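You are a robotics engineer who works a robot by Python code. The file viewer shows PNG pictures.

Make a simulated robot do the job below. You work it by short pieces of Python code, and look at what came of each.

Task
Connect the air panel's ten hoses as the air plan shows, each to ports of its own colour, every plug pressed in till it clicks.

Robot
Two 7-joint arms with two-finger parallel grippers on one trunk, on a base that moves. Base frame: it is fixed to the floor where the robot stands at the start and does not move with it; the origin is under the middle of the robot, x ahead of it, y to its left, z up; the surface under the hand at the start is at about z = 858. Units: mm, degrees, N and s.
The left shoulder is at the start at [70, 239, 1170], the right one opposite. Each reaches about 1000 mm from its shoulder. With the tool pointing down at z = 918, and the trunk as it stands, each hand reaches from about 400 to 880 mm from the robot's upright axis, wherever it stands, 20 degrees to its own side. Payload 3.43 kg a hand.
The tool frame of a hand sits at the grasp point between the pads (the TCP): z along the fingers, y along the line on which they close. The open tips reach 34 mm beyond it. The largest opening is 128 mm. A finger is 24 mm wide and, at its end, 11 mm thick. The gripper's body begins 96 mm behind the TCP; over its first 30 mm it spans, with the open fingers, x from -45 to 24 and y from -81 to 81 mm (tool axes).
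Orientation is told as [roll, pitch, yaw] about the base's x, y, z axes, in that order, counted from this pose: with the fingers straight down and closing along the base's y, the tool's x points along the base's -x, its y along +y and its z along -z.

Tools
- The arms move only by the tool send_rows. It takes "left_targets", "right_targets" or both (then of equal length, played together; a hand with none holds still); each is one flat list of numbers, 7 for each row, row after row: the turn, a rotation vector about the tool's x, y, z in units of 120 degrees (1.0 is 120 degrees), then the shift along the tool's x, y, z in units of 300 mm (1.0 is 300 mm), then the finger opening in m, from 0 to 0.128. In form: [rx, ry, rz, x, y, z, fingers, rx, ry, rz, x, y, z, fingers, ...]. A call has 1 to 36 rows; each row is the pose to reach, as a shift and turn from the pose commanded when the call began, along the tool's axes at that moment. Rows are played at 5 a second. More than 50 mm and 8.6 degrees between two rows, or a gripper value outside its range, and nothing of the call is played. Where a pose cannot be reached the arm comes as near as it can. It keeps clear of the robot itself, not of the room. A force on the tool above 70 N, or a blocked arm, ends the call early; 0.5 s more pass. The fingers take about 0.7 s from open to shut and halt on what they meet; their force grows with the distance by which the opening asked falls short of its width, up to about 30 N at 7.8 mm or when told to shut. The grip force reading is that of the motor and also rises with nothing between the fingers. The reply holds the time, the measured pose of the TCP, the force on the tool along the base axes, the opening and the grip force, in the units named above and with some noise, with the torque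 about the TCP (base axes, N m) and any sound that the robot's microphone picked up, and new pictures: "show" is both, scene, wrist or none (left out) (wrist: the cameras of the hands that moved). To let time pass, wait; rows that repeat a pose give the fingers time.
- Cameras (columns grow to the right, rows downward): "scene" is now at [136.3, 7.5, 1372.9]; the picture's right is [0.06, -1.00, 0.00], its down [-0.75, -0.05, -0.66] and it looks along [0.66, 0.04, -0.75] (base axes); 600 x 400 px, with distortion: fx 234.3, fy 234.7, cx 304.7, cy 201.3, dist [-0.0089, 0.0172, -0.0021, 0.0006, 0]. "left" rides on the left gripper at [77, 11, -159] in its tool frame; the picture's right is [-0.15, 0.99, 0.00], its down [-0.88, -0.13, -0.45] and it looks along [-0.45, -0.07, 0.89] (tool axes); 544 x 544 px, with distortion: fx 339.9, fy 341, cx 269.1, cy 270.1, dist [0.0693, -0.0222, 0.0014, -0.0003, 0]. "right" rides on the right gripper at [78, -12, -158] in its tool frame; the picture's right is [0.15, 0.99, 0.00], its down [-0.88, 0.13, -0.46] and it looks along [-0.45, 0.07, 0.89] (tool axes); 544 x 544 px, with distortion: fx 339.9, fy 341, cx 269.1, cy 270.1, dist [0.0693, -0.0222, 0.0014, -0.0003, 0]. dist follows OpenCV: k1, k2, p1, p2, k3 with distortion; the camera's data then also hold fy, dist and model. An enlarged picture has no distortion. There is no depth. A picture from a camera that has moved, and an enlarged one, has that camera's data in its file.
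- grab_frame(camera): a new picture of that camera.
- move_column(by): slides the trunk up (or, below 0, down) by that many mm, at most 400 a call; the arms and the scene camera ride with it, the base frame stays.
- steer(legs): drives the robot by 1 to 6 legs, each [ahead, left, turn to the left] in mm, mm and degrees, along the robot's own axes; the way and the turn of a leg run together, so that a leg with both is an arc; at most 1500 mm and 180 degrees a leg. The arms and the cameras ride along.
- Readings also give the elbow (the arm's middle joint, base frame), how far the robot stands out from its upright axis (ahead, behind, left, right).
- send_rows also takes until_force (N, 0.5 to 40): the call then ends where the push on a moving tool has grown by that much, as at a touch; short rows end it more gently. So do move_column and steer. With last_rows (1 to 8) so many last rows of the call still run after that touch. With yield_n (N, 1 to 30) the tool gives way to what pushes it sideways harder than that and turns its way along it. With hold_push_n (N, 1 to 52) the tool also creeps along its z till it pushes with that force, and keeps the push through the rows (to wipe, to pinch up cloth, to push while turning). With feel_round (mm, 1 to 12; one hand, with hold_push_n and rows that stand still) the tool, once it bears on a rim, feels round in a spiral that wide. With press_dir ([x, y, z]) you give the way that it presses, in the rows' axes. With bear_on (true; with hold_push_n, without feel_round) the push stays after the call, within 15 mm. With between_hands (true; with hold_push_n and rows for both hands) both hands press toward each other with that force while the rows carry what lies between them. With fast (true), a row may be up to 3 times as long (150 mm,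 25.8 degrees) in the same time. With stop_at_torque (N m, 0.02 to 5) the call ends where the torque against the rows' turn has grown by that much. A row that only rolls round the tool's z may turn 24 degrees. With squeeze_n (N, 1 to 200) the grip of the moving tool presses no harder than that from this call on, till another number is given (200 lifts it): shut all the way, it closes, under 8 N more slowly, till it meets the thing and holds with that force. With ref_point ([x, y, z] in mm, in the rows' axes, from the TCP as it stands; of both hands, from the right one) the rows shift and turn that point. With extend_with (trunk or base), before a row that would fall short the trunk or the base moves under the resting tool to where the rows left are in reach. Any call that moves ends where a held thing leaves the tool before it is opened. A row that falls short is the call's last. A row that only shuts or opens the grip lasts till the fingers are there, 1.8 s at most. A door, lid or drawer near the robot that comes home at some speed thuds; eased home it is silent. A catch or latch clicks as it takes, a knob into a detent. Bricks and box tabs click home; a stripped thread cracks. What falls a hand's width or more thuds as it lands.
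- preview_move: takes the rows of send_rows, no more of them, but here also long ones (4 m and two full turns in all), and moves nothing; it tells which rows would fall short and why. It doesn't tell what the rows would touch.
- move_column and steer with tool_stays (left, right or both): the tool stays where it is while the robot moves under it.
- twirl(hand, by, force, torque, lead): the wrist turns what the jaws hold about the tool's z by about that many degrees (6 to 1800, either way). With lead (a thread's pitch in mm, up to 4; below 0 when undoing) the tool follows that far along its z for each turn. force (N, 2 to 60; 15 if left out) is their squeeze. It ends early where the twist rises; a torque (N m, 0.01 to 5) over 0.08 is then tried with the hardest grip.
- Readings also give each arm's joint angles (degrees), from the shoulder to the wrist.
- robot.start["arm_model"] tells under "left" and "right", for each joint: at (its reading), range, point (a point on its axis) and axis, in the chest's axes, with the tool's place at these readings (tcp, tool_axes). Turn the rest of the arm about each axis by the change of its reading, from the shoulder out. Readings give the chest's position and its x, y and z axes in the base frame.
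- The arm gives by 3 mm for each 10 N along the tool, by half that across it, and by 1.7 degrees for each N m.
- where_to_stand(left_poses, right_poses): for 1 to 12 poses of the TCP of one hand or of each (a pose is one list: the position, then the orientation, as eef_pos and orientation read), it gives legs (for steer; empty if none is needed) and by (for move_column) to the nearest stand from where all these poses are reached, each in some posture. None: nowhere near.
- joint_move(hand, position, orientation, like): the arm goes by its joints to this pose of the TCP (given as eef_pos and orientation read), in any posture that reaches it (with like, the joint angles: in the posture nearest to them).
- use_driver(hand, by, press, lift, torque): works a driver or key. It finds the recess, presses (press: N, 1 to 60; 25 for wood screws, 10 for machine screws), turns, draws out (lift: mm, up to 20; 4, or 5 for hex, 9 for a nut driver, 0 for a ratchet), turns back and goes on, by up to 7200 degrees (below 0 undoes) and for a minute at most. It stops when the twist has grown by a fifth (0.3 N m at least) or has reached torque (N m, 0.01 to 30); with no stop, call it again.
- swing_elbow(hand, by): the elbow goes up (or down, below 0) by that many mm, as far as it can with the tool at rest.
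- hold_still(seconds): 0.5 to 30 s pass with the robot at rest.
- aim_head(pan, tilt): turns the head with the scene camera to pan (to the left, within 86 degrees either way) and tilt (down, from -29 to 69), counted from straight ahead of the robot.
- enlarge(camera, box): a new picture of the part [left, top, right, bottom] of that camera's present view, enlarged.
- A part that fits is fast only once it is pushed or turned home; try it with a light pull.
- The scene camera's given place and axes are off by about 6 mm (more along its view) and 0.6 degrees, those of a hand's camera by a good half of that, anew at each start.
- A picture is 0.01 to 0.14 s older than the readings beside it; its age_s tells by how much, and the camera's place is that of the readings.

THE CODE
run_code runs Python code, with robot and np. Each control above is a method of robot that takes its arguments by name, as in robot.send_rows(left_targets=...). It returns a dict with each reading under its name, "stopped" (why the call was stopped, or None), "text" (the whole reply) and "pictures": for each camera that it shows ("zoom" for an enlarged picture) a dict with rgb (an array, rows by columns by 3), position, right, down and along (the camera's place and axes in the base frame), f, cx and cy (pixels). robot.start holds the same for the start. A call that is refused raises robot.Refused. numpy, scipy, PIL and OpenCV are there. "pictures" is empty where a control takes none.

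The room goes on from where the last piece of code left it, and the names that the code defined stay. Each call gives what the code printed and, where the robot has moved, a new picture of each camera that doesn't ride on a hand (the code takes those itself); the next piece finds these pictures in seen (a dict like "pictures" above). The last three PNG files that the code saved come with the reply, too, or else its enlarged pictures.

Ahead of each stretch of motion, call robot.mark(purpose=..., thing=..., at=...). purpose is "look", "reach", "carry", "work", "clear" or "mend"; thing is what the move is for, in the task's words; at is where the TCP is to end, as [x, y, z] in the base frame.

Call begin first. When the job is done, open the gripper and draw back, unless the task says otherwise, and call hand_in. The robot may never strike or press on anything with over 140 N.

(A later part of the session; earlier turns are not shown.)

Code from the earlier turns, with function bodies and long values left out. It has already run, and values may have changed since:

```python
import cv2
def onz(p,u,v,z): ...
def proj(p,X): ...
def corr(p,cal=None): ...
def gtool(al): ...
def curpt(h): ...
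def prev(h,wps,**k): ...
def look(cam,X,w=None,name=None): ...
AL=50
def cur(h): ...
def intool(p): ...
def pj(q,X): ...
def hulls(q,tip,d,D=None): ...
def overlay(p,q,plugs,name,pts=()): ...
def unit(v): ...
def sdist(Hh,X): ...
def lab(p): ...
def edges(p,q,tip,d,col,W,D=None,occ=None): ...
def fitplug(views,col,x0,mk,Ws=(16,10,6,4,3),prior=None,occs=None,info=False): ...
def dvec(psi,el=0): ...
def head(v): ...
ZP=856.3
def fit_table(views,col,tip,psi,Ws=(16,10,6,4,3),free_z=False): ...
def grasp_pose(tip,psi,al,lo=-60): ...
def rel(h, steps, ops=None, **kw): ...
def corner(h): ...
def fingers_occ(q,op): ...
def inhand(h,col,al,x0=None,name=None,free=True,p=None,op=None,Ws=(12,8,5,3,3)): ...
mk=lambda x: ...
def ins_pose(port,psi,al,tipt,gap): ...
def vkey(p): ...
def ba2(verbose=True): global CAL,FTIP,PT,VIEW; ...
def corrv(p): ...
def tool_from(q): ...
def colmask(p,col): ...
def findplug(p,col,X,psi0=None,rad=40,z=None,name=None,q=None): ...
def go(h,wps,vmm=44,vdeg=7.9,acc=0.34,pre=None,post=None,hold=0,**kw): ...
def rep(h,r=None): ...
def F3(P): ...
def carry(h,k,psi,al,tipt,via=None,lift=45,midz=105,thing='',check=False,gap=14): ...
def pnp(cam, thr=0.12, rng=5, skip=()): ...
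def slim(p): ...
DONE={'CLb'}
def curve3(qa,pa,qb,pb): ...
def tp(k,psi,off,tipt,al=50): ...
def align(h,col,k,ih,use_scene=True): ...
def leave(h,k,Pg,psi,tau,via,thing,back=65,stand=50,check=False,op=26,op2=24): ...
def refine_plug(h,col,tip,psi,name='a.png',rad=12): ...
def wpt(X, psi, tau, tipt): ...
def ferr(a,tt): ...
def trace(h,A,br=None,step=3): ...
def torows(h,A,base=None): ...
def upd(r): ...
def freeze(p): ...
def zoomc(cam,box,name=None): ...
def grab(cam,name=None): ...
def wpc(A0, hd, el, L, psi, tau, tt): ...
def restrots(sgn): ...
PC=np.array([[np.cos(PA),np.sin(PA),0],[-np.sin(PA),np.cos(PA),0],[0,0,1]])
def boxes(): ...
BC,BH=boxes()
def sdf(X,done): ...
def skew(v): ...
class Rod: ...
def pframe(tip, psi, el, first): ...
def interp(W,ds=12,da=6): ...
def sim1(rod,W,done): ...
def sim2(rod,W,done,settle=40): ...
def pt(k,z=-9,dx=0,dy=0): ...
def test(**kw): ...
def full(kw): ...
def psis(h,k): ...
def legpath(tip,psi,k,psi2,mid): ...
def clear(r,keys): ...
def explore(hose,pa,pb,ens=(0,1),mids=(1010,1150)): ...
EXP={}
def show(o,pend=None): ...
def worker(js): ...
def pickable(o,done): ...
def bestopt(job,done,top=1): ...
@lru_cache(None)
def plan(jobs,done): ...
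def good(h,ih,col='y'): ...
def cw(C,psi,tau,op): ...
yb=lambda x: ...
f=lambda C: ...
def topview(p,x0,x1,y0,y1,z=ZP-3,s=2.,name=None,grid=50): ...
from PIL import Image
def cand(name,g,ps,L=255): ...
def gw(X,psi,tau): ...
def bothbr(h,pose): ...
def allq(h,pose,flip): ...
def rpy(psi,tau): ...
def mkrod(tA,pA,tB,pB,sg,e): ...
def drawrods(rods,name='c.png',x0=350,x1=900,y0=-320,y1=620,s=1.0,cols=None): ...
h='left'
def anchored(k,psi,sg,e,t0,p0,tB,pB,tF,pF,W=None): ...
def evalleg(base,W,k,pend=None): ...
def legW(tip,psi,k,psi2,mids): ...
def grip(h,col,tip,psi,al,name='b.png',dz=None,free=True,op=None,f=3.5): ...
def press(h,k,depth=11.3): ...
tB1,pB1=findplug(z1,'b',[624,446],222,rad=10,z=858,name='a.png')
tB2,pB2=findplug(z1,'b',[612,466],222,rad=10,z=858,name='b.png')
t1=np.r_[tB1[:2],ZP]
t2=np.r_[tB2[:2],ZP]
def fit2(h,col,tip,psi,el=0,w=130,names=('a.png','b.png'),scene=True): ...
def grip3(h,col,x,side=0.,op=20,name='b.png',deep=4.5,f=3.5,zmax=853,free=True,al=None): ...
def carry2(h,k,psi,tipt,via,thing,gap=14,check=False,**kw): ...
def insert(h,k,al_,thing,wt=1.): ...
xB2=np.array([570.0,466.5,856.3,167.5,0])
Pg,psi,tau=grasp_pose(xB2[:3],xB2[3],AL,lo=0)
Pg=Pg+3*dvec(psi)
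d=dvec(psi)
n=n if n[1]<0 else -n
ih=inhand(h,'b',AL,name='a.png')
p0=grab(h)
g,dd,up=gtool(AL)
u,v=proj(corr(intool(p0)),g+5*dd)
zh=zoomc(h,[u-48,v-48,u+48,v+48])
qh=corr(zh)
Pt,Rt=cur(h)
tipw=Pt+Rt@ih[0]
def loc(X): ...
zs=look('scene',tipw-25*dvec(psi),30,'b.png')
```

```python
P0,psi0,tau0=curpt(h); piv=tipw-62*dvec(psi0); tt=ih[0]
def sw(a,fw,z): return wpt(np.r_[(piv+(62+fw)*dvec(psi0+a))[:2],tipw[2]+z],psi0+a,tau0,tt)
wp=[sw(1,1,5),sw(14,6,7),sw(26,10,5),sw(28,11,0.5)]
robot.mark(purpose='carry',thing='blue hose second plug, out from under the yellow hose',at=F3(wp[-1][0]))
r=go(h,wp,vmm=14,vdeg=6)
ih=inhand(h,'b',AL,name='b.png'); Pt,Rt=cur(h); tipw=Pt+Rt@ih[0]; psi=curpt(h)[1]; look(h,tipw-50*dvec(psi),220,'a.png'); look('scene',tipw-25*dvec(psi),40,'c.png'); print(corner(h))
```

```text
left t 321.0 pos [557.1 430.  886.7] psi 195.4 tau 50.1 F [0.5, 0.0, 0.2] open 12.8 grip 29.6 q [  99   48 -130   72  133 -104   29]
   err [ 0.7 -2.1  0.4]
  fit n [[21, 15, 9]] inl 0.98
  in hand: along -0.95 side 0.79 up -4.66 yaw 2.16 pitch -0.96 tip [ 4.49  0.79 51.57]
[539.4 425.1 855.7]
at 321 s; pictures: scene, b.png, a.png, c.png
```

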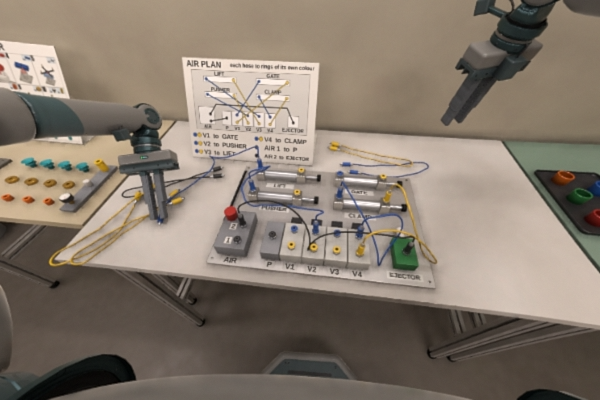

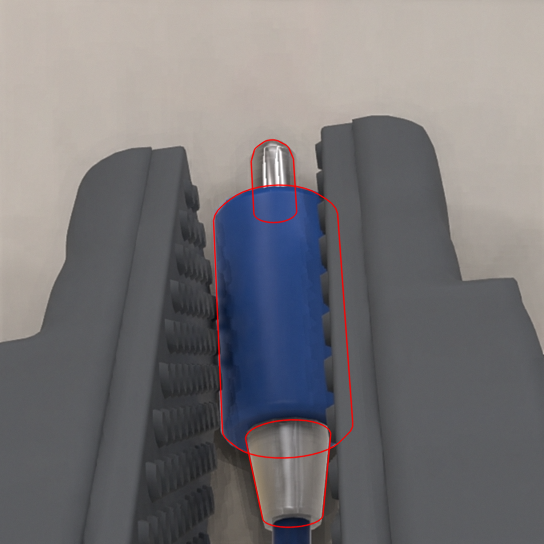

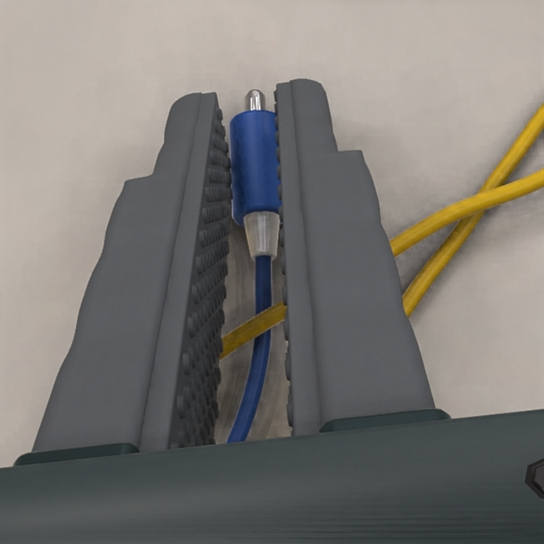

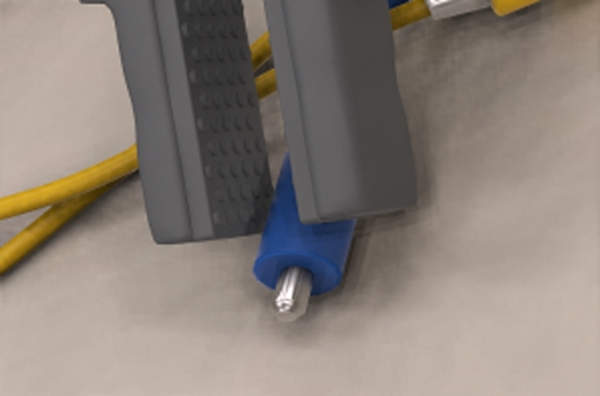

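```python
robot.mark(purpose='reach',thing='blue hose second plug',at=F3(cur(h)[0]-[0,0,5]))
d=dvec(psi)
r=rel(h,[[0,0,-.7],[0,0,-.7]],ops=[0,17])
r=rel(h,[np.array([0,0,-z])-d*min(z*.5,1.8) for z in (2,4,6,8)],until_force=3.5); print(corner(h))
r=rel(h,[[0,0,0]],ops=[0])
ih=inhand(h,'b',AL,name='b.png'); print(good(h,ih,'b'))
z=zoomc('scene',[100,120,330,273],'a.png');
```

```text
left t 321.9 pos [557.4 431.3 887. ] psi 195.4 tau 49.7 F [-1.1, -1.0, 0.1] open 16.9 grip 0.0 q [  99   48 -130   72  133 -104   29]
left t 323.0 pos [558.2 431.3 886. ] psi 195.4 tau 49.7 F [0.0, -1.0, 0.5] open 16.9 grip 0.2 q [  99   48 -130   72  133 -104   29]
   ["stopped in row 3 (left hand): the force on the tool changed by as much as was asked; the commanded pose now lies on the row's line, as far along as the tool got"]
[540.8 426.3 854.9]
left t 324.2 pos [557.8 433.2 886.8] psi 195.3 tau 49.9 F [-0.2, 0.5, -0.5] open 12.6 grip 28.5 q [  99   48 -130   72  133 -104   29]
  fit n [[21, 14, 7]] inl 0.93
  in hand: along 2.50 side 0.49 up -4.18 yaw 1.36 pitch 0.40 tip [ 7.07  0.49 53.9 ]
False
at 324 s; pictures: scene, b.png, a.png
```

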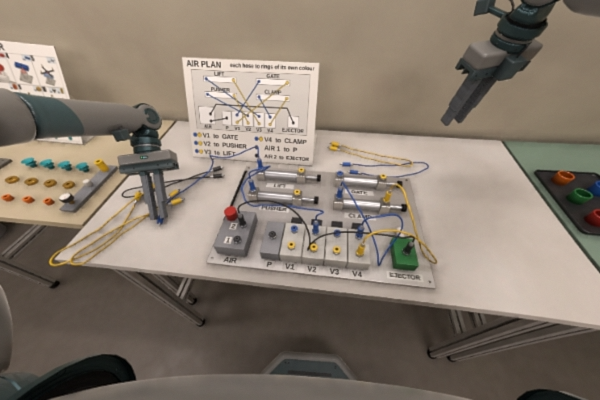

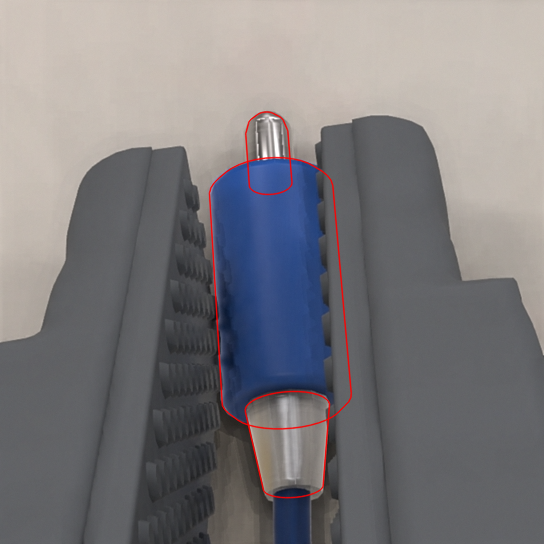

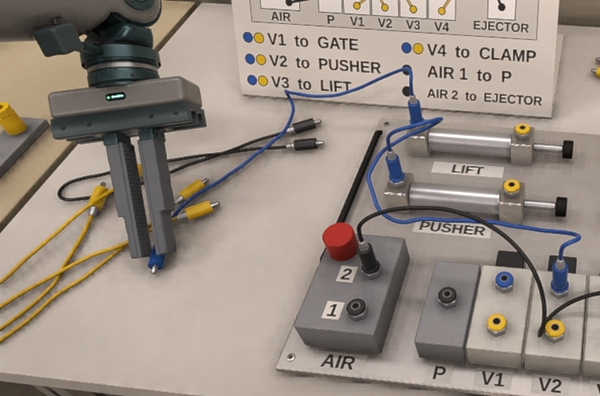

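```python
robot.mark(purpose='mend',thing='blue hose second plug',at=F3(cur(h)[0]-[0,0,5]))
r=rel(h,[[0,0,0]],ops=[23])
Pt,Rt=cur(h); tipw=Pt+Rt@ih[0]
look(h,tipw-22*dvec(psi),110,'a.png'); look('scene',tipw-25*dvec(psi),40,'c.png'); print(corner(h))
```

```text
left t 324.8 pos [557.8 433.4 886.8] psi 195.3 tau 50.0 F [-0.6, -1.1, -0.4] open 22.7 grip 0.1 q [  99   48 -130   72  133 -104   29]
[540.2 428.5 855.7]
at 325 s; pictures: scene, a.png, c.png
```

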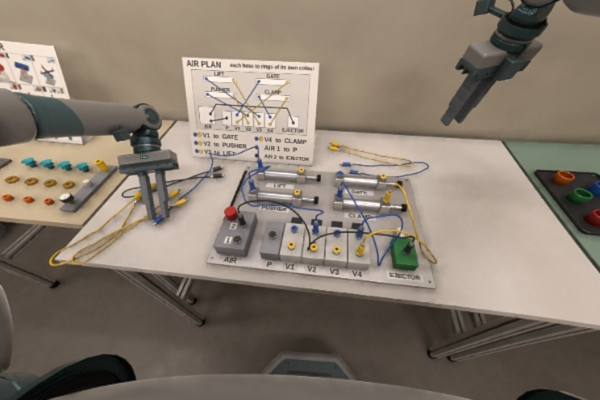

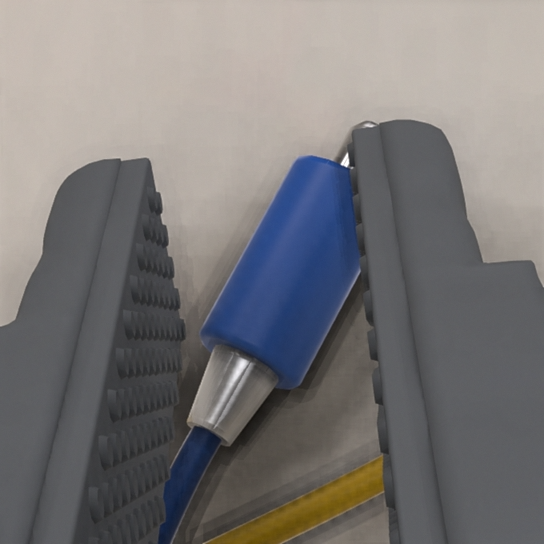

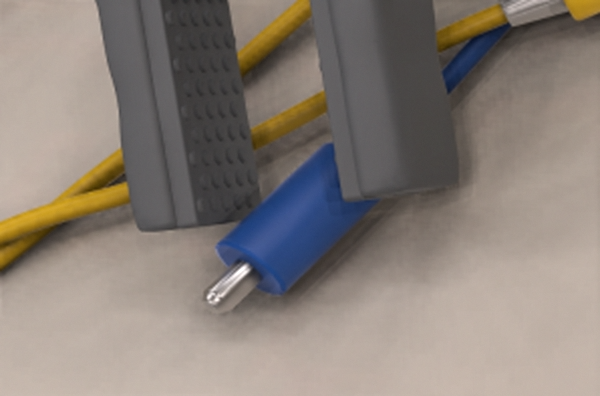

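```python
zs=look('scene',tipw-25*dvec(psi),40); qs=corr(zs); a=onz(qs,210,300,ZP); print(a)
xB2=fit2(h,'b',a,163,0,w=130)
def loc(X): V=X-xB2[:3]; return np.round([V@dvec(xB2[3]),V@dvec(xB2[3]-90),X[2]],1)
for uv in [(0,232),(125,197),(255,135),(325,105),(440,38)]: print(uv,[loc(onz(qs,*uv,z)) for z in (851.3,856)])
```

```text
[517.2 437.4 856.3]
  fit n [[4, 44, 14], [23, 65, 0]] inl 0.94
  fit2 [514.6 435.6 857.5 162.6   2.6] centre z 856.4
(0, 232) [array([ -2. ,  55. , 851.3]), array([ -0.3,  49.9, 856. ])]
(125, 197) [array([-16.3,  39.5, 851.3]), array([-14.5,  34.6, 856. ])]
(255, 135) [array([-36.2,  27.6, 851.3]), array([-34.1,  22.8, 856. ])]
(325, 105) [array([-46.4,  20.5, 851.3]), array([-44.3,  15.7, 856. ])]
(440, 38) [array([-67.1,  11.6, 851.3]), array([-64.8,   6.9, 856. ])]
at 325 s; pictures: a.png, b.png
```

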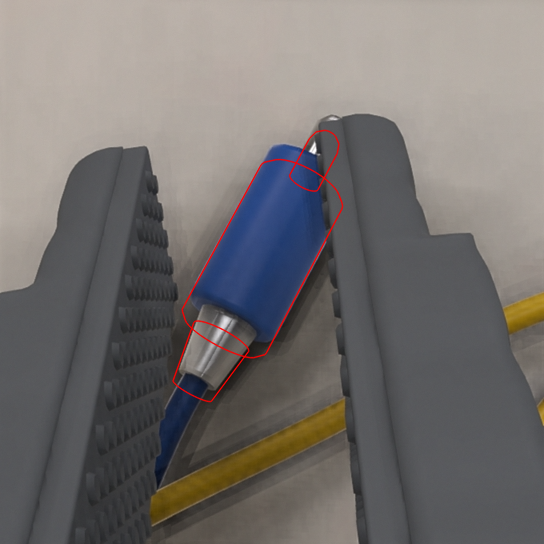

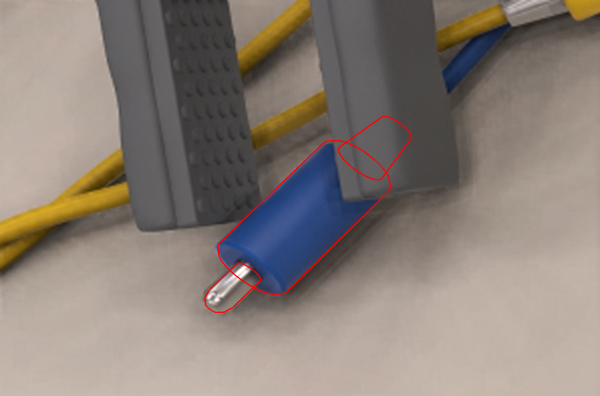

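```python
Pg,psi,tau=grasp_pose(np.r_[513.0,435.8,ZP],161,AL,lo=0)
r=go(h,[(Pg+[0,0,9],psi,tau,23)],vmm=14,vdeg=7)
tip2,psi2,el=refine_plug(h,'b',np.r_[513.0,435.8,ZP],161); print(corner(h))
```

```text
left t 326.6 pos [554.  419.8 887.6] psi 161.1 tau 50.1 F [0.7, -0.3, -0.4] open 22.7 grip 0.1 q [ 100   41 -130   83  116 -107   14]
   err [-0.  -1.9 -2.7]
  fit n [[21, 73, 16]] inl 0.97
  plug tip [513.5 436.6 856.3] psi 161.9 score 363
  refined [513.6 436.6 161.9] z 856.6 free fit z 856.3 el 1.1
[536.6 425.8 856.6]
at 327 s; pictures: scene, a.png
```

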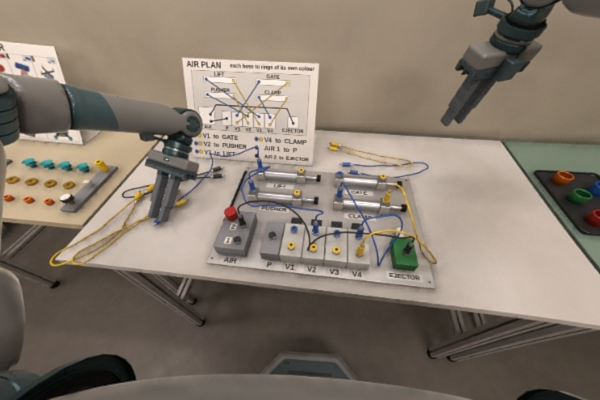

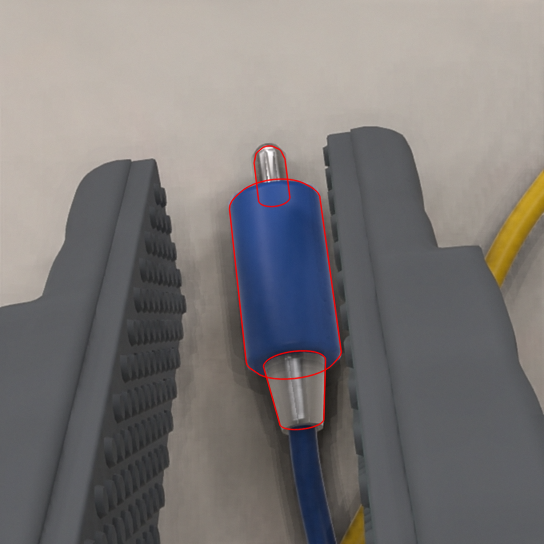

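```python
ihL=grip3(h,'b',np.r_[tip2,psi2,0],op=23)
if ihL: print(good(h,ihL,'b'))
zs=look('scene',[775,-105,ZP],50)
tC1,pC1=findplug(zs,'b',[754,-119],82,rad=12,name='a.png'); tC2,pC2=findplug(zs,'b',[793,-94],92,rad=12)
zr=look('right',[760,-125,ZP],110); t_,p_=findplug(zr,'b',[754,-119],82,rad=12,name='c.png')
print(BC[0],BH[0],PC)
```

```text
left t 327.9 pos [555.5 424.1 880.3] psi 161.7 tau 50.0 F [-0.5, 0.1, -0.2] open 22.7 grip 0.1 q [ 100   41 -130   82  116 -106   14]
   ["stopped in row 2 (left hand): the force on the tool changed by as much as was asked; the commanded pose now lies on the row's line, as far along as the tool got"]
   err [0.1 1.1 3.2]
corner [538.1 429.9 849.2]
left t 328.5 pos [554.7 423.  880.7] psi 161.6 tau 49.6 F [0.9, 0.4, 0.6] open 12.8 grip 30.2 q [ 100   41 -130   82  116 -106   14]
  fit n [[21, 10, 7]] inl 0.88
  in hand: along 0.36 side -0.22 up 0.93 yaw -0.17 pitch 3.10 tip [ 9.61 -0.22 48.97]
True
  fit n [[28, 41, 17]] inl 0.89
  plug tip [756.1 -94.  856.3] psi 83.4 score 362
  fit n [[25, 72, 17]] inl 0.91
  plug tip [791.5 -71.5 856.3] psi 93.0 score 327
  fit n [[22, 74, 15]] inl 1.00
  plug tip [757.4 -95.3 856.3] psi 82.7 score 364
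[580. -12. 854.] [160. 272.   4.] [[ 1.  -0.1  0. ]
 [ 0.1  1.   0. ]
 [ 0.   0.   1. ]]
at 329 s; pictures: scene, b.png, a.png, c.png
```

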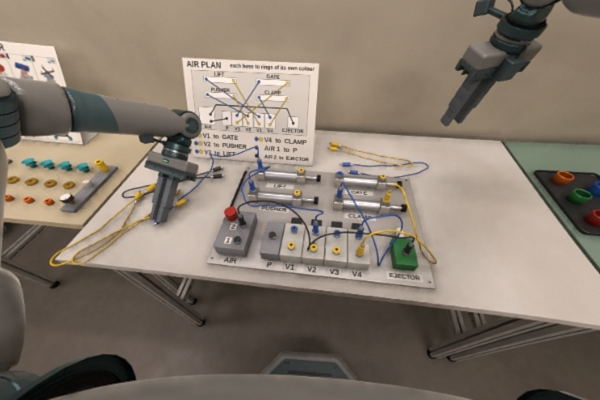

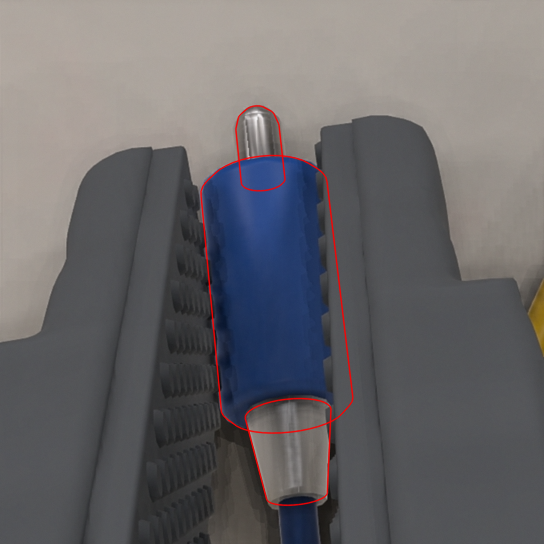

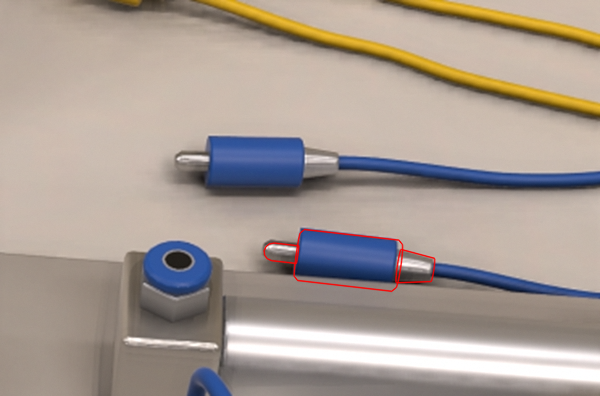

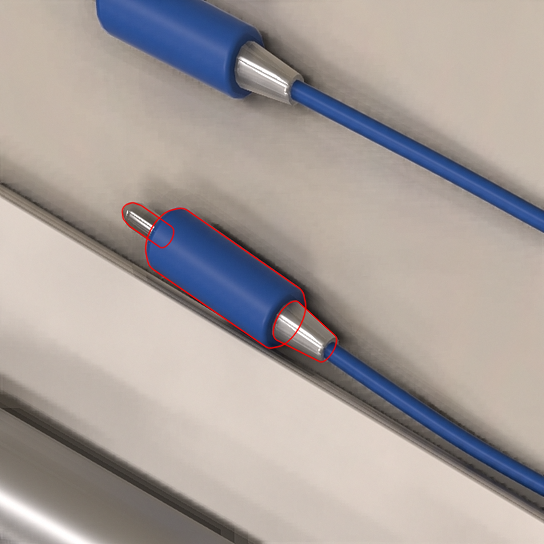

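```python
qr=corr(zr); E=[onz(qr,*uv,858) for uv in [(0,196),(270,357),(540,522)]]; print(E,[(e-t_)@dvec(p_+90) for e in E],[(e-t_)@dvec(p_) for e in E])
for o in EXP[('bC','V1b','GAb')]:
    if o['k1']=='GAb': show(o,['V1y','V2y','V3y','PUy','LIy','GAy','P','AIR1'])
```

```text
[array([748. , -73.8, 858. ]), array([ 744.7, -131.1,  858. ]), array([ 740.4, -192. ,  858. ])] [np.float64(12.038437985073436), np.float64(8.00982489299709), np.float64(4.4502928034392895)] [np.float64(20.183355102712113), np.float64(-37.06583957086775), np.float64(-98.06749333757215)]
bC L GAb -70 -> V1b -70 1010 own 99 free [([834, -106, 852], 25), ([810, -120, 853], 5)] hp [[498, -176, 931], [505, -170, 942]] [('V2y', 43), ('V3y', 45), ('V1y', 46)]
bC L GAb -70 -> V1b -70 1150 own 99 free [([834, -106, 852], 25), ([810, -120, 853], 5)] hp [[498, -176, 931], [686, 156, 913]] [('LIy', 25), ('V2y', 43), ('V3y', 45)]
bC L GAb -70 -> V1b -10 1010 own 112 free [([834, -106, 852], 25), ([810, -120, 853], 5)] hp [[503, -173, 916], [530, -96, 851]] [('V1y', 46), ('V2y', 47), ('V3y', 51)]
bC L GAb -70 -> V1b -10 1150 own 144 free [([834, -106, 852], 25), ([810, -120, 853], 5)] hp [[503, -173, 916], [514, -153, 927]] [('V1y', 46), ('V2y', 47), ('V3y', 51)]
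bC L GAb 140 -> V1b -70 1010 own 99 free [([817, -44, 852], 71), ([807, -22, 853], 75)] hp [[508, -157, 1022], [505, -160, 987]] [('V2y', 39), ('V1y', 44), ('P', 54)]
bC L GAb 140 -> V1b -70 1150 own 5 free [([817, -44, 852], 71), ([807, -22, 853], 75)] hp [[658, 102, 859], [501, 32, 887]] [('PUy', 15), ('P', 30), ('V1y', 43)]
bC L GAb 140 -> V1b -10 1010 own 99 free [([817, -44, 852], 71), ([807, -22, 853], 75)] hp [[507, -162, 993], [508, -162, 995]] [('V1y', 46), ('V2y', 48), ('P', 54)]
bC L GAb 140 -> V1b -10 1150 own 172 free [([817, -44, 852], 71), ([807, -22, 853], 75)] hp [[507, -162, 993], [497, -159, 948]] [('V2y', 32), ('V3y', 34), ('V1y', 42)]
bC L GAb 210 -> V1b -70 1010 own 85 free [([744, 33, 852], 116), ([724, 29, 849], 136)] hp [[654, 89, 858], [564, 9, 847]] [('PUy', 6), ('V1y', 46), ('P', 54)]
bC L GAb 210 -> V1b -70 1150 own 54 free [([744, 33, 852], 116), ([724, 29, 849], 136)] hp [[654, 89, 858], [475, -59, 889]] [('PUy', 6), ('V2y', 8), ('V1y', 13)]
bC L GAb 210 -> V1b -10 1010 own 129 free [([744, 33, 852], 116), ([724, 29, 849], 136)] hp [[668, 98, 859], [683, 110, 887]] [('PUy', 1), ('LIy', 37), ('V1y', 46)]
bC L GAb 210 -> V1b -10 1150 own 99 free [([744, 33, 852], 116), ([724, 29, 849], 136)] hp [[506, -166, 1004], [496, -167, 984]] [('V2y', 31), ('V3y', 33), ('V1y', 42)]
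bC R GAb -70 -> V1b -70 1010 own 21 free [([809, -56, 853], -15), ([798, -72, 848], -31)] hp [[531, 11, 848], [601, 108, 858]] [('V2y', 6), ('PUy', 7), ('V1y', 34)]
bC R GAb -70 -> V1b -70 1150 own 100 free [([809, -56, 853], -15), ([798, -72, 848], -31)] hp [[505, -145, 890], [602, 109, 859]] [('PUy', 7), ('P', 36), ('V1y', 46)]
bC R GAb -70 -> V1b -10 1010 own 21 free [([809, -56, 853], -15), ([798, -72, 848], -31)] hp [[537, -10, 847], [531, 56, 868]] [('V1y', 10), ('P', 28), ('V2y', 56)]
bC R GAb -70 -> V1b -10 1150 own 96 free [([809, -56, 853], -15), ([798, -72, 848], -31)] hp [[485, -100, 890], [488, -98, 888]] [('V3y', 30), ('V2y', 44), ('V1y', 45)]
bC R GAb 140 -> V1b -70 1010 own 99 free [([755, -25, 852], 82), ([754, -8, 853], 82)] hp [[502, -176, 925], [495, -172, 968]] [('V3y', 37), ('V2y', 38), ('V1y', 45)]
bC R GAb 140 -> V1b -70 1150 own 99 free [([755, -25, 852], 82), ([754, -8, 853], 82)] hp [[680, 136, 868], [493, -169, 973]] [('LIy', 23), ('V3y', 33), ('V2y', 36)]
bC R GAb 140 -> V1b -10 1010 own 99 free [([755, -25, 852], 82), ([754, -8, 853], 82)] hp [[509, -172, 911], [502, -176, 962]] [('V2y', 44), ('V1y', 46), ('V3y', 47)]
bC R GAb 140 -> V1b -10 1150 own 99 free [([755, -25, 852], 82), ([754, -8, 853], 82)] hp [[509, -172, 911], [501, -174, 966]] [('V2y', 43), ('V3y', 45), ('V1y', 46)]
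bC R GAb 210 -> V1b -70 1010 own 99 free [([677, -69, 847], 172), ([665, -58, 847], -179)] hp [[498, -181, 957], [495, -169, 1001]] [('V3y', 33), ('V2y', 34), ('V1y', 44)]
bC R GAb 210 -> V1b -70 1150 own 99 free [([677, -69, 847], 172), ([665, -58, 847], -179)] hp [[498, -181, 957], [494, -164, 1003]] [('V3y', 29), ('V2y', 31), ('V1y', 43)]
bC R GAb 210 -> V1b -10 1010 own 99 free [([677, -69, 847], 172), ([665, -58, 847], -179)] hp [[502, -180, 944], [502, -175, 993]] [('V2y', 43), ('V1y', 46), ('V3y', 46)]
bC R GAb 210 -> V1b -10 1150 own 99 free [([677, -69, 847], 172), ([665, -58, 847], -179)] hp [[502, -180, 944], [502, -168, 1010]] [('V2y', 41), ('V3y', 43), ('V1y', 45)]
at 329 s; pictures: none, as the robot has not moved
```

```python
h='right'
tC1=(tC1+t_)/2; pC1=83
Pg,psi,tau=grasp_pose(tC1,pC1,AL,lo=-100)
wp=[(np.array([750,-215,1000.]),60,35,22),(Pg+[0,0,45],psi,tau,20)]
r=prev(h,wp)
if 'every row' in r['text']:
    robot.mark(purpose='reach',thing='blue hose plug for GATE',at=F3(Pg)); go(h,wp)
    tip2,psi2,el=refine_plug(h,'b',tC1,pC1); grab(h,'b.png')
```

```text
12 rows: every row is in reach
right t 332.3 pos [ 753.1 -135.4  925.9] psi 83.2 tau 50.1 F [-0.2, -1.2, -0.5] open 20.2 grip 0.1 q [ 77  44 -83  85 -59  53 -56]
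   err [ 1.7  2.2 -0.5]
  fit n [[23, 73, 16]] inl 1.00
  plug tip [758.2 -93.6 856.3] psi 82.7 score 359
  refined [758.3 -93.1  82.8] z 855.1 free fit z 854.0 el 0.8
at 332 s; pictures: scene, a.png, b.png
```

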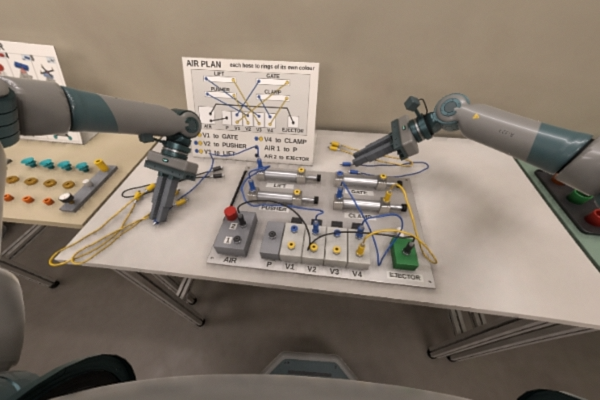

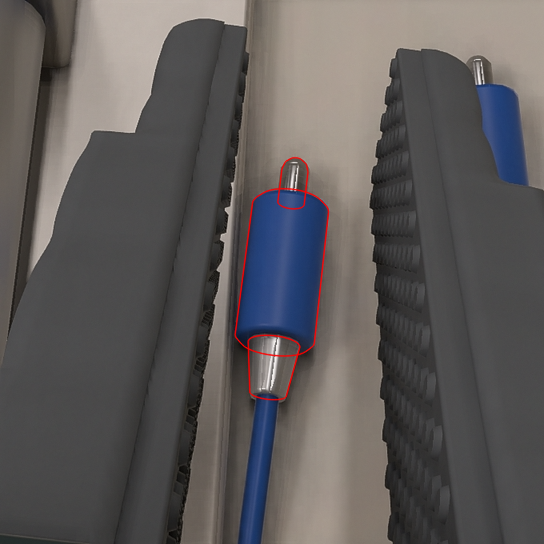

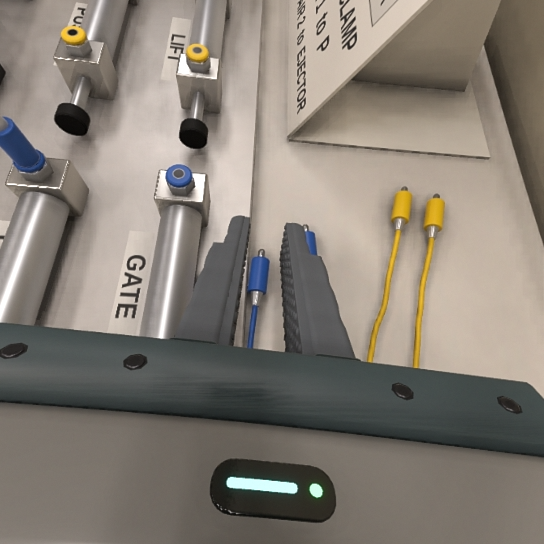

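```python
Pg,psi,tau=grasp_pose(tip2,psi2,AL,lo=-100); n=dvec(psi-90)
r=go(h,[(Pg+[0,0,20],psi,tau,20),(Pg+[0,0,8.3]+0.5*n,psi,tau,20)],vmm=18); print(corner(h))
if r[h+'_force'][2]<6:
    r=rel(h,[n*s for s in (3,8,13,17.5,18,16)]); print(corner(h))
tip3,psi3,el=refine_plug(h,'b',tip2+15*n,psi2,rad=10)
```

```text
right t 333.8 pos [ 752.6 -134.9  887.9] psi 82.6 tau 50.2 F [-0.8, 0.3, 0.3] open 20.2 grip 0.1 q [ 74  43 -83  84 -60  51 -59]
   err [-0.7  1.3 -0.6]
[ 755.2 -116.6  857. ]
right t 335.6 pos [ 768.5 -139.1  889. ] psi 82.7 tau 49.8 F [-0.8, 0.2, -0.2] open 20.3 grip 0.1 q [ 74  41 -83  80 -59  53 -61]
[ 771.  -121.   857.9]
  fit n [[21, 68, 14]] inl 0.95
  plug tip [773.1 -95.5 856.3] psi 77.0 score 361
  refined [773.2 -95.   77. ] z 855.3 free fit z 854.9 el 0.4
at 336 s; pictures: scene, a.png
```

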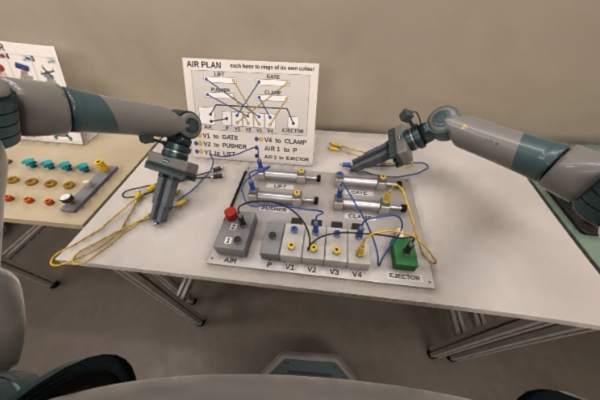

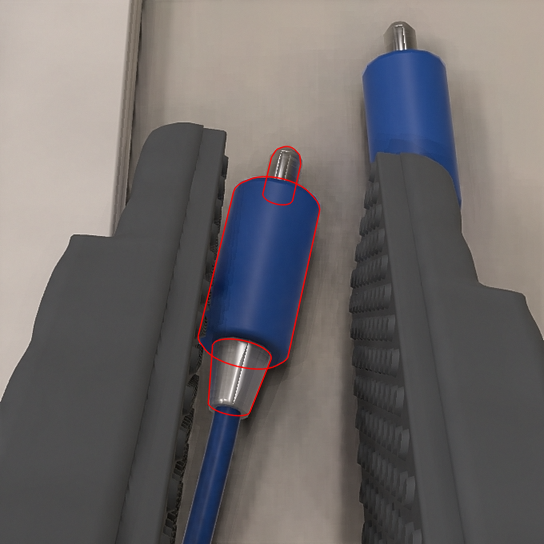

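```python
zh=look(h,tip3-22*dvec(psi3),130); qh=corr(zh); L=lab(zh)[...,0]
E=[]
for v in (20,100,190):
    row=L[v,60:200].astype(float); u=60+np.argmin(row); E.append(onz(qh,u,v,856))
E=np.array(E); print(E); c=tip3-26*dvec(psi3); xe=E[-1][0]+(c[1]-E[-1][1])*0.064; room=(c[0]-xe); print('room',room)
side=-max(0,21.3-room)
ih=grip3(h,'b',np.r_[tip3,psi3+1,0],side=side,op=19,deep=4.5)
if ih: print(good(h,ih,'b'))
```

```text
[[ 749.6  -71.3  856. ]
 [ 748.8  -86.6  856. ]
 [ 747.9 -102.8  856. ]]
room 20.596156695590594
right t 337.3 pos [ 765.4 -137.6  880.4] psi 77.9 tau 50.3 F [0.0, -0.3, 0.4] open 18.9 grip 0.1 q [ 74  43 -84  84 -62  47 -55]
   ["stopped in row 3 (right hand): the force on the tool changed by as much as was asked; the commanded pose now lies on the row's line, as far along as the tool got"]
   err [0.7 0.5 4.6]
corner [ 769.4 -119.5  849.4]
right t 337.8 pos [ 764.2 -139.4  881. ] psi 77.9 tau 50.2 F [-0.5, -0.1, 0.6] open 12.2 grip 30.0 q [ 74  43 -84  84 -62  47 -55]
  fit n [[18, 10, 14]] inl 0.96
  in hand: along 0.70 side 0.09 up 0.17 yaw 0.28 pitch -0.80 tip [ 9.25  0.09 49.72]
True
at 338 s; pictures: scene, b.png
```

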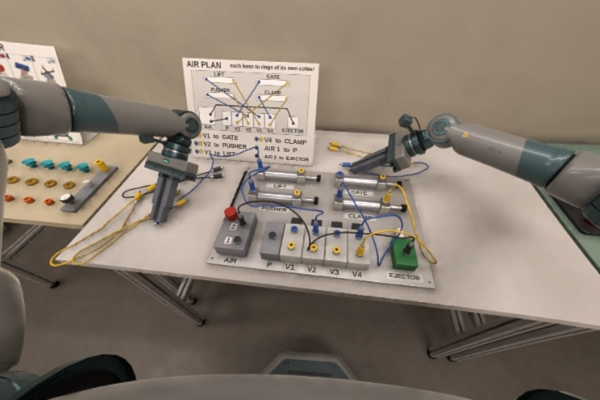

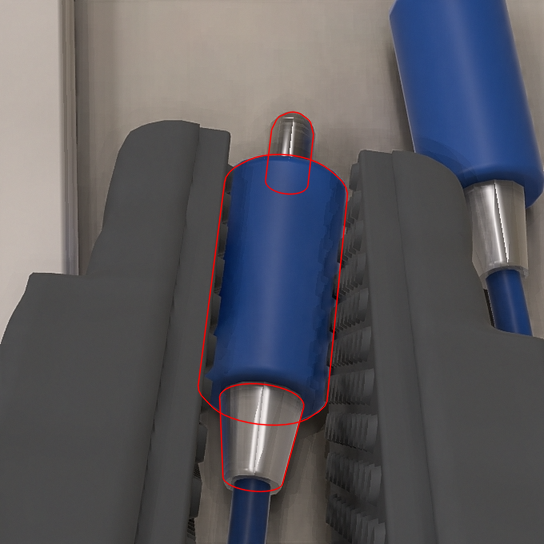

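```python
tt=ih[0]; P0,psi0,tau0=curpt(h)
ok=carry2(h,'GAb',135,tt,[(P0+[0,0,45],psi0,tau0-4),wpt([742,-88,960],105,5,tt)],'blue hose plug to GATE')
if ok: off=align(h,'b','GAb',ih)
z=zoomc('scene',[310,130,450,223],'c.png')
```

```text
17 rows: every row is in reach
right t 342.5 pos [682.4 -44.7 960.9] psi 135.0 tau -39.9 F [0.4, -0.1, -0.5] open 12.2 grip 30.4 q [ 108    4 -116  102 -103   93  -39]
   err [-0.2  1.5 -0. ]
  pnp right 3 ['GAb', 'LIy', 'GAy'] [ 0.11  0.26  0.31 -0.04  0.03 -0.05] worst 0.6
  pnp scene 9  [ 0.03  0.04  0.15 -0.   -0.   -0.01] worst 0.4
  fit n [[21, 10, 14], [0, 6, 8]] inl 0.89
  offset: model [-0.63  1.94 14.8 ] [ 0.55 -0.52]  fit [-0.06  1.13 14.04] [-0.26 -0.2 ] along view -1.22
at 343 s; pictures: scene, a.png, b.png, c.png
```

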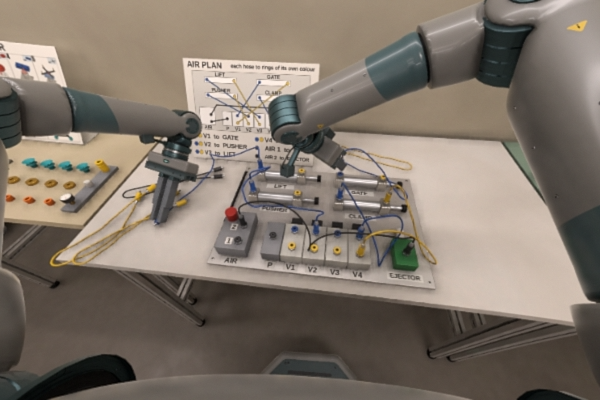

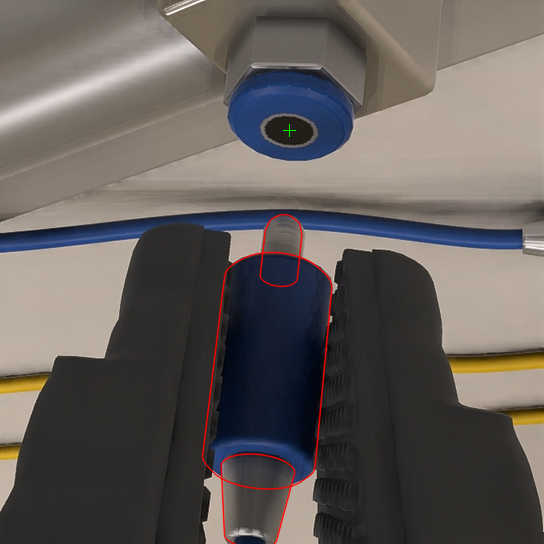

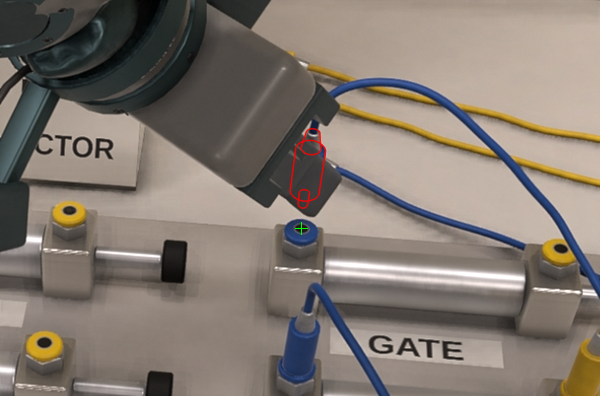

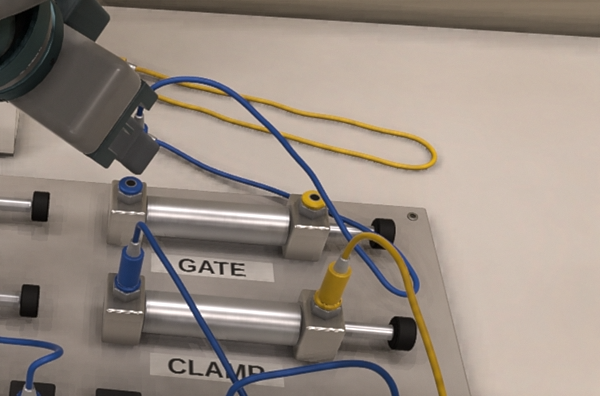

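```python
off=((off[0]+off[2])/2,off[1],off[2])
ok=insert(h,'GAb',off,'blue hose plug into GATE'); print(ok,DONE)
grab(h,'a.png');
```

```text
right t 344.6 pos [680.9 -45.  944.8] psi 134.9 tau -40.2 F [0.1, -2.2, 4.0] open 12.2 grip 29.7 q [ 106    4 -117  102 -104   93  -38]
   depth 1.5
right t 346.3 pos [681.5 -45.1 936.9] psi 134.8 tau -40.8 F [-0.9, -1.6, 14.7] open 12.2 grip 29.9 q [ 106    3 -118  101 -105   93  -37]
   ['heard: snap']
right t 347.2 pos [683.2 -44.9 937.8] psi 135.0 tau -40.1 F [-0.8, -2.4, -0.3] open 12.2 grip 29.8 q [ 106    4 -118  101 -105   93  -38]
right t 347.9 pos [683.3 -45.2 937.6] psi 134.9 tau -39.9 F [-0.9, -1.9, -5.4] open 12.2 grip 30.2 q [ 106    4 -118  101 -105   93  -38]
True {'AIR2', 'EJ', 'PUb', 'CLy', 'GAb', 'V4y', 'LIb', 'CLb', 'V4b', 'V2b'}
at 348 s; pictures: scene, c.png, a.png
```

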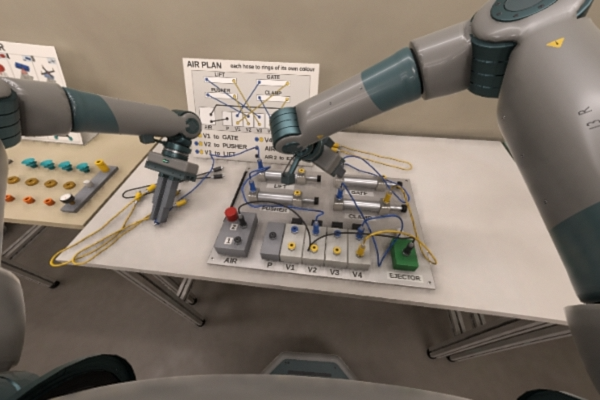

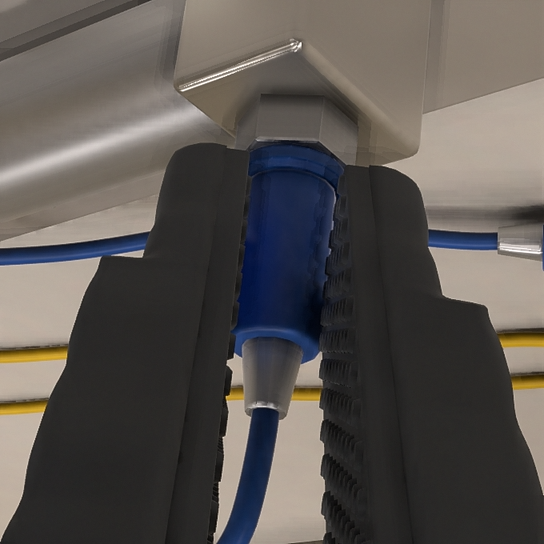

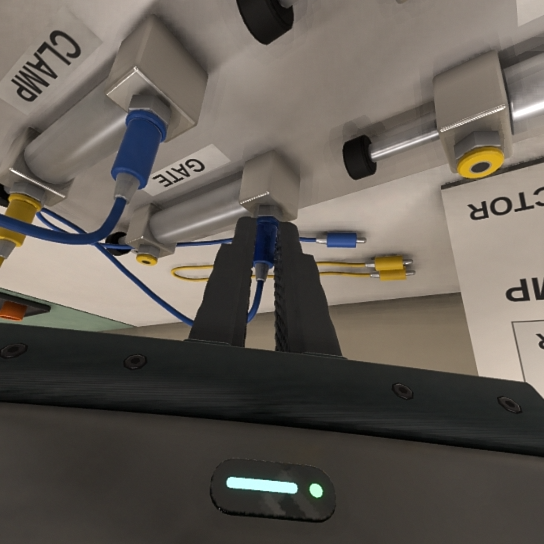

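```python
p0=grab(h); a=onz(corr(p0),342,240,ZP); print(a)
zr=look(h,a,100); tC2,pC2=findplug(zr,'b',a,70,rad=15,name='b.png')
Pg,psi,tau=grasp_pose(tC2,pC2,AL,lo=-100)
wp=leave(h,'GAb',Pg,psi,tau,[(np.array([725,-55,1050.]),105,5),(Pg+[-5,-5,100],psi+6,42)],'blue hose second plug',stand=50)
tip2,psi2,el=refine_plug(h,'b',tC2,pC2)
zoomc('scene',[200,130,450,296],'c.png');
```

```text
[811.4 -69.6 856.3]
  fit n [[12, 35, 8]] inl 0.56
  plug tip [828.  -55.7 856.3] psi 45.8 score 317
20 rows: every row is in reach
right t 353.9 pos [798.5 -88.1 933.4] psi 46.1 tau 50.1 F [-0.1, -0.1, 0.0] open 24.5 grip 0.1 q [  84   40  -95   99 -116   34   25]
   err [ 0.7 -1.3  2. ]
  fit n [[23, 72, 16]] inl 0.93
  plug tip [821.5 -52.5 856.3] psi 59.5 score 358
  refined [822.  -52.   59.6] z 854.7 free fit z 851.9 el 1.7
at 354 s; pictures: scene, b.png, a.png, c.png
```

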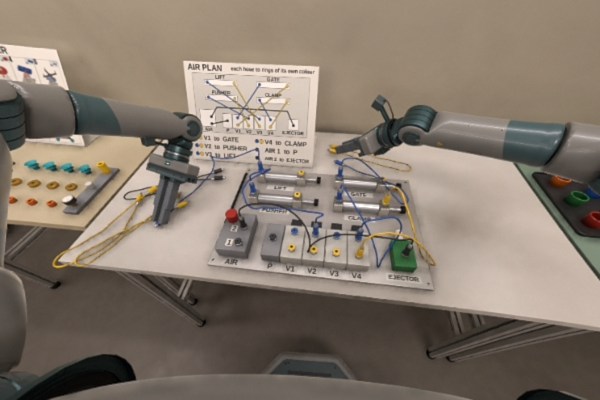

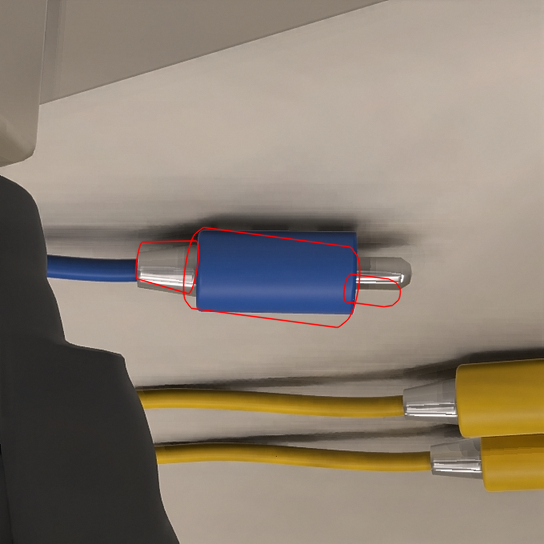

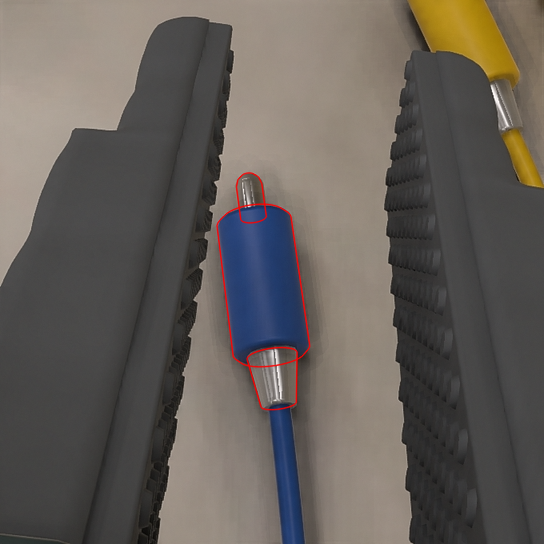

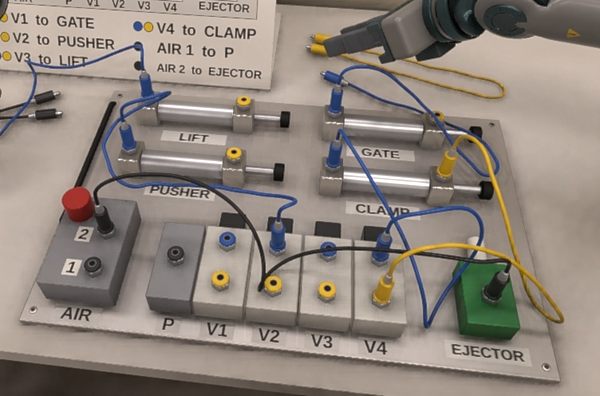

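```python
tipR,psiR=tip2,psi2
h='left'; Pt,Rt=cur(h); tB=Pt+Rt@ihL[0]; pB=curpt(h)[1]; tB[2]=ZP; print(tB,pB)
base=[]
for e in (0,1,2):
    r=mkrod(t1,pB1,t2,pB2,-1,e); sim1(r,[[*t1,pB1,0],[604,412,880,227,-7],[612,350,915,215,-18],[670,260,985,175,-60],pt('LIb',44)+[142,-86],pt('LIb')+[140,-90]],DONE)
    ft=r.x[-1]+9*r.R[-1][:,0]; fp=head(r.R[-1][:,0])%360
    sim2(r,[[ft[0],ft[1],ZP,fp,0],[*tB,pB,0]],DONE,settle=20); base.append(r)
zs=zoomc('scene',[130,120,330,253]); qs=corr(zs); im=zs['rgb'].copy()
for r,c in zip(base,[(255,0,0),(0,200,0),(255,0,255)]): cv2.polylines(im,[np.round(pj(qs,r.X)).astype(np.int32)],False,c,1)
Image.fromarray(im).save('a.png')
O={}
for nm,mids in {'lo':[[520,200,1030,95,-45]],'hi':[[520,200,1150,95,-45]],'front':[[440,200,1080,95,-45]],'rear':[[600,200,1100,95,-45]]}.items():
    print(nm,end=' '); O[nm]=evalleg(base,legW(tB,pB,'V3b',25,mids),'V3b')
drawrods(O['lo']+O['hi'],'b.png'); drawrods(O['front']+O['rear'],'c.png')
```

```text
[513.6 436.9 856.3] 161.65164480488158
lo own 99 [(5, 'LIy'), (14, 'V1b'), (31, 'PUy'), (33, 'P')] top [974, 1002, 975] hp [[582, 91, 861], [715, -59, 1002], [505, 149, 888]]
hi own 99 [(1, 'LIy'), (31, 'PUy'), (46, 'V3y'), (64, 'V1b')] top [974, 995, 976] hp [[582, 91, 861], [716, -60, 994], [717, -59, 933]]
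front own 99 [(7, 'LIy'), (14, 'V1b'), (31, 'PUy'), (33, 'P')] top [974, 1001, 976] hp [[582, 91, 861], [715, -59, 1001], [505, 149, 888]]
rear own 99 [(1, 'LIy'), (31, 'PUy'), (46, 'V3y'), (64, 'V1b')] top [974, 992, 976] hp [[582, 91, 861], [716, -61, 991], [717, -59, 933]]
at 354 s; pictures: a.png, b.png, c.png
```

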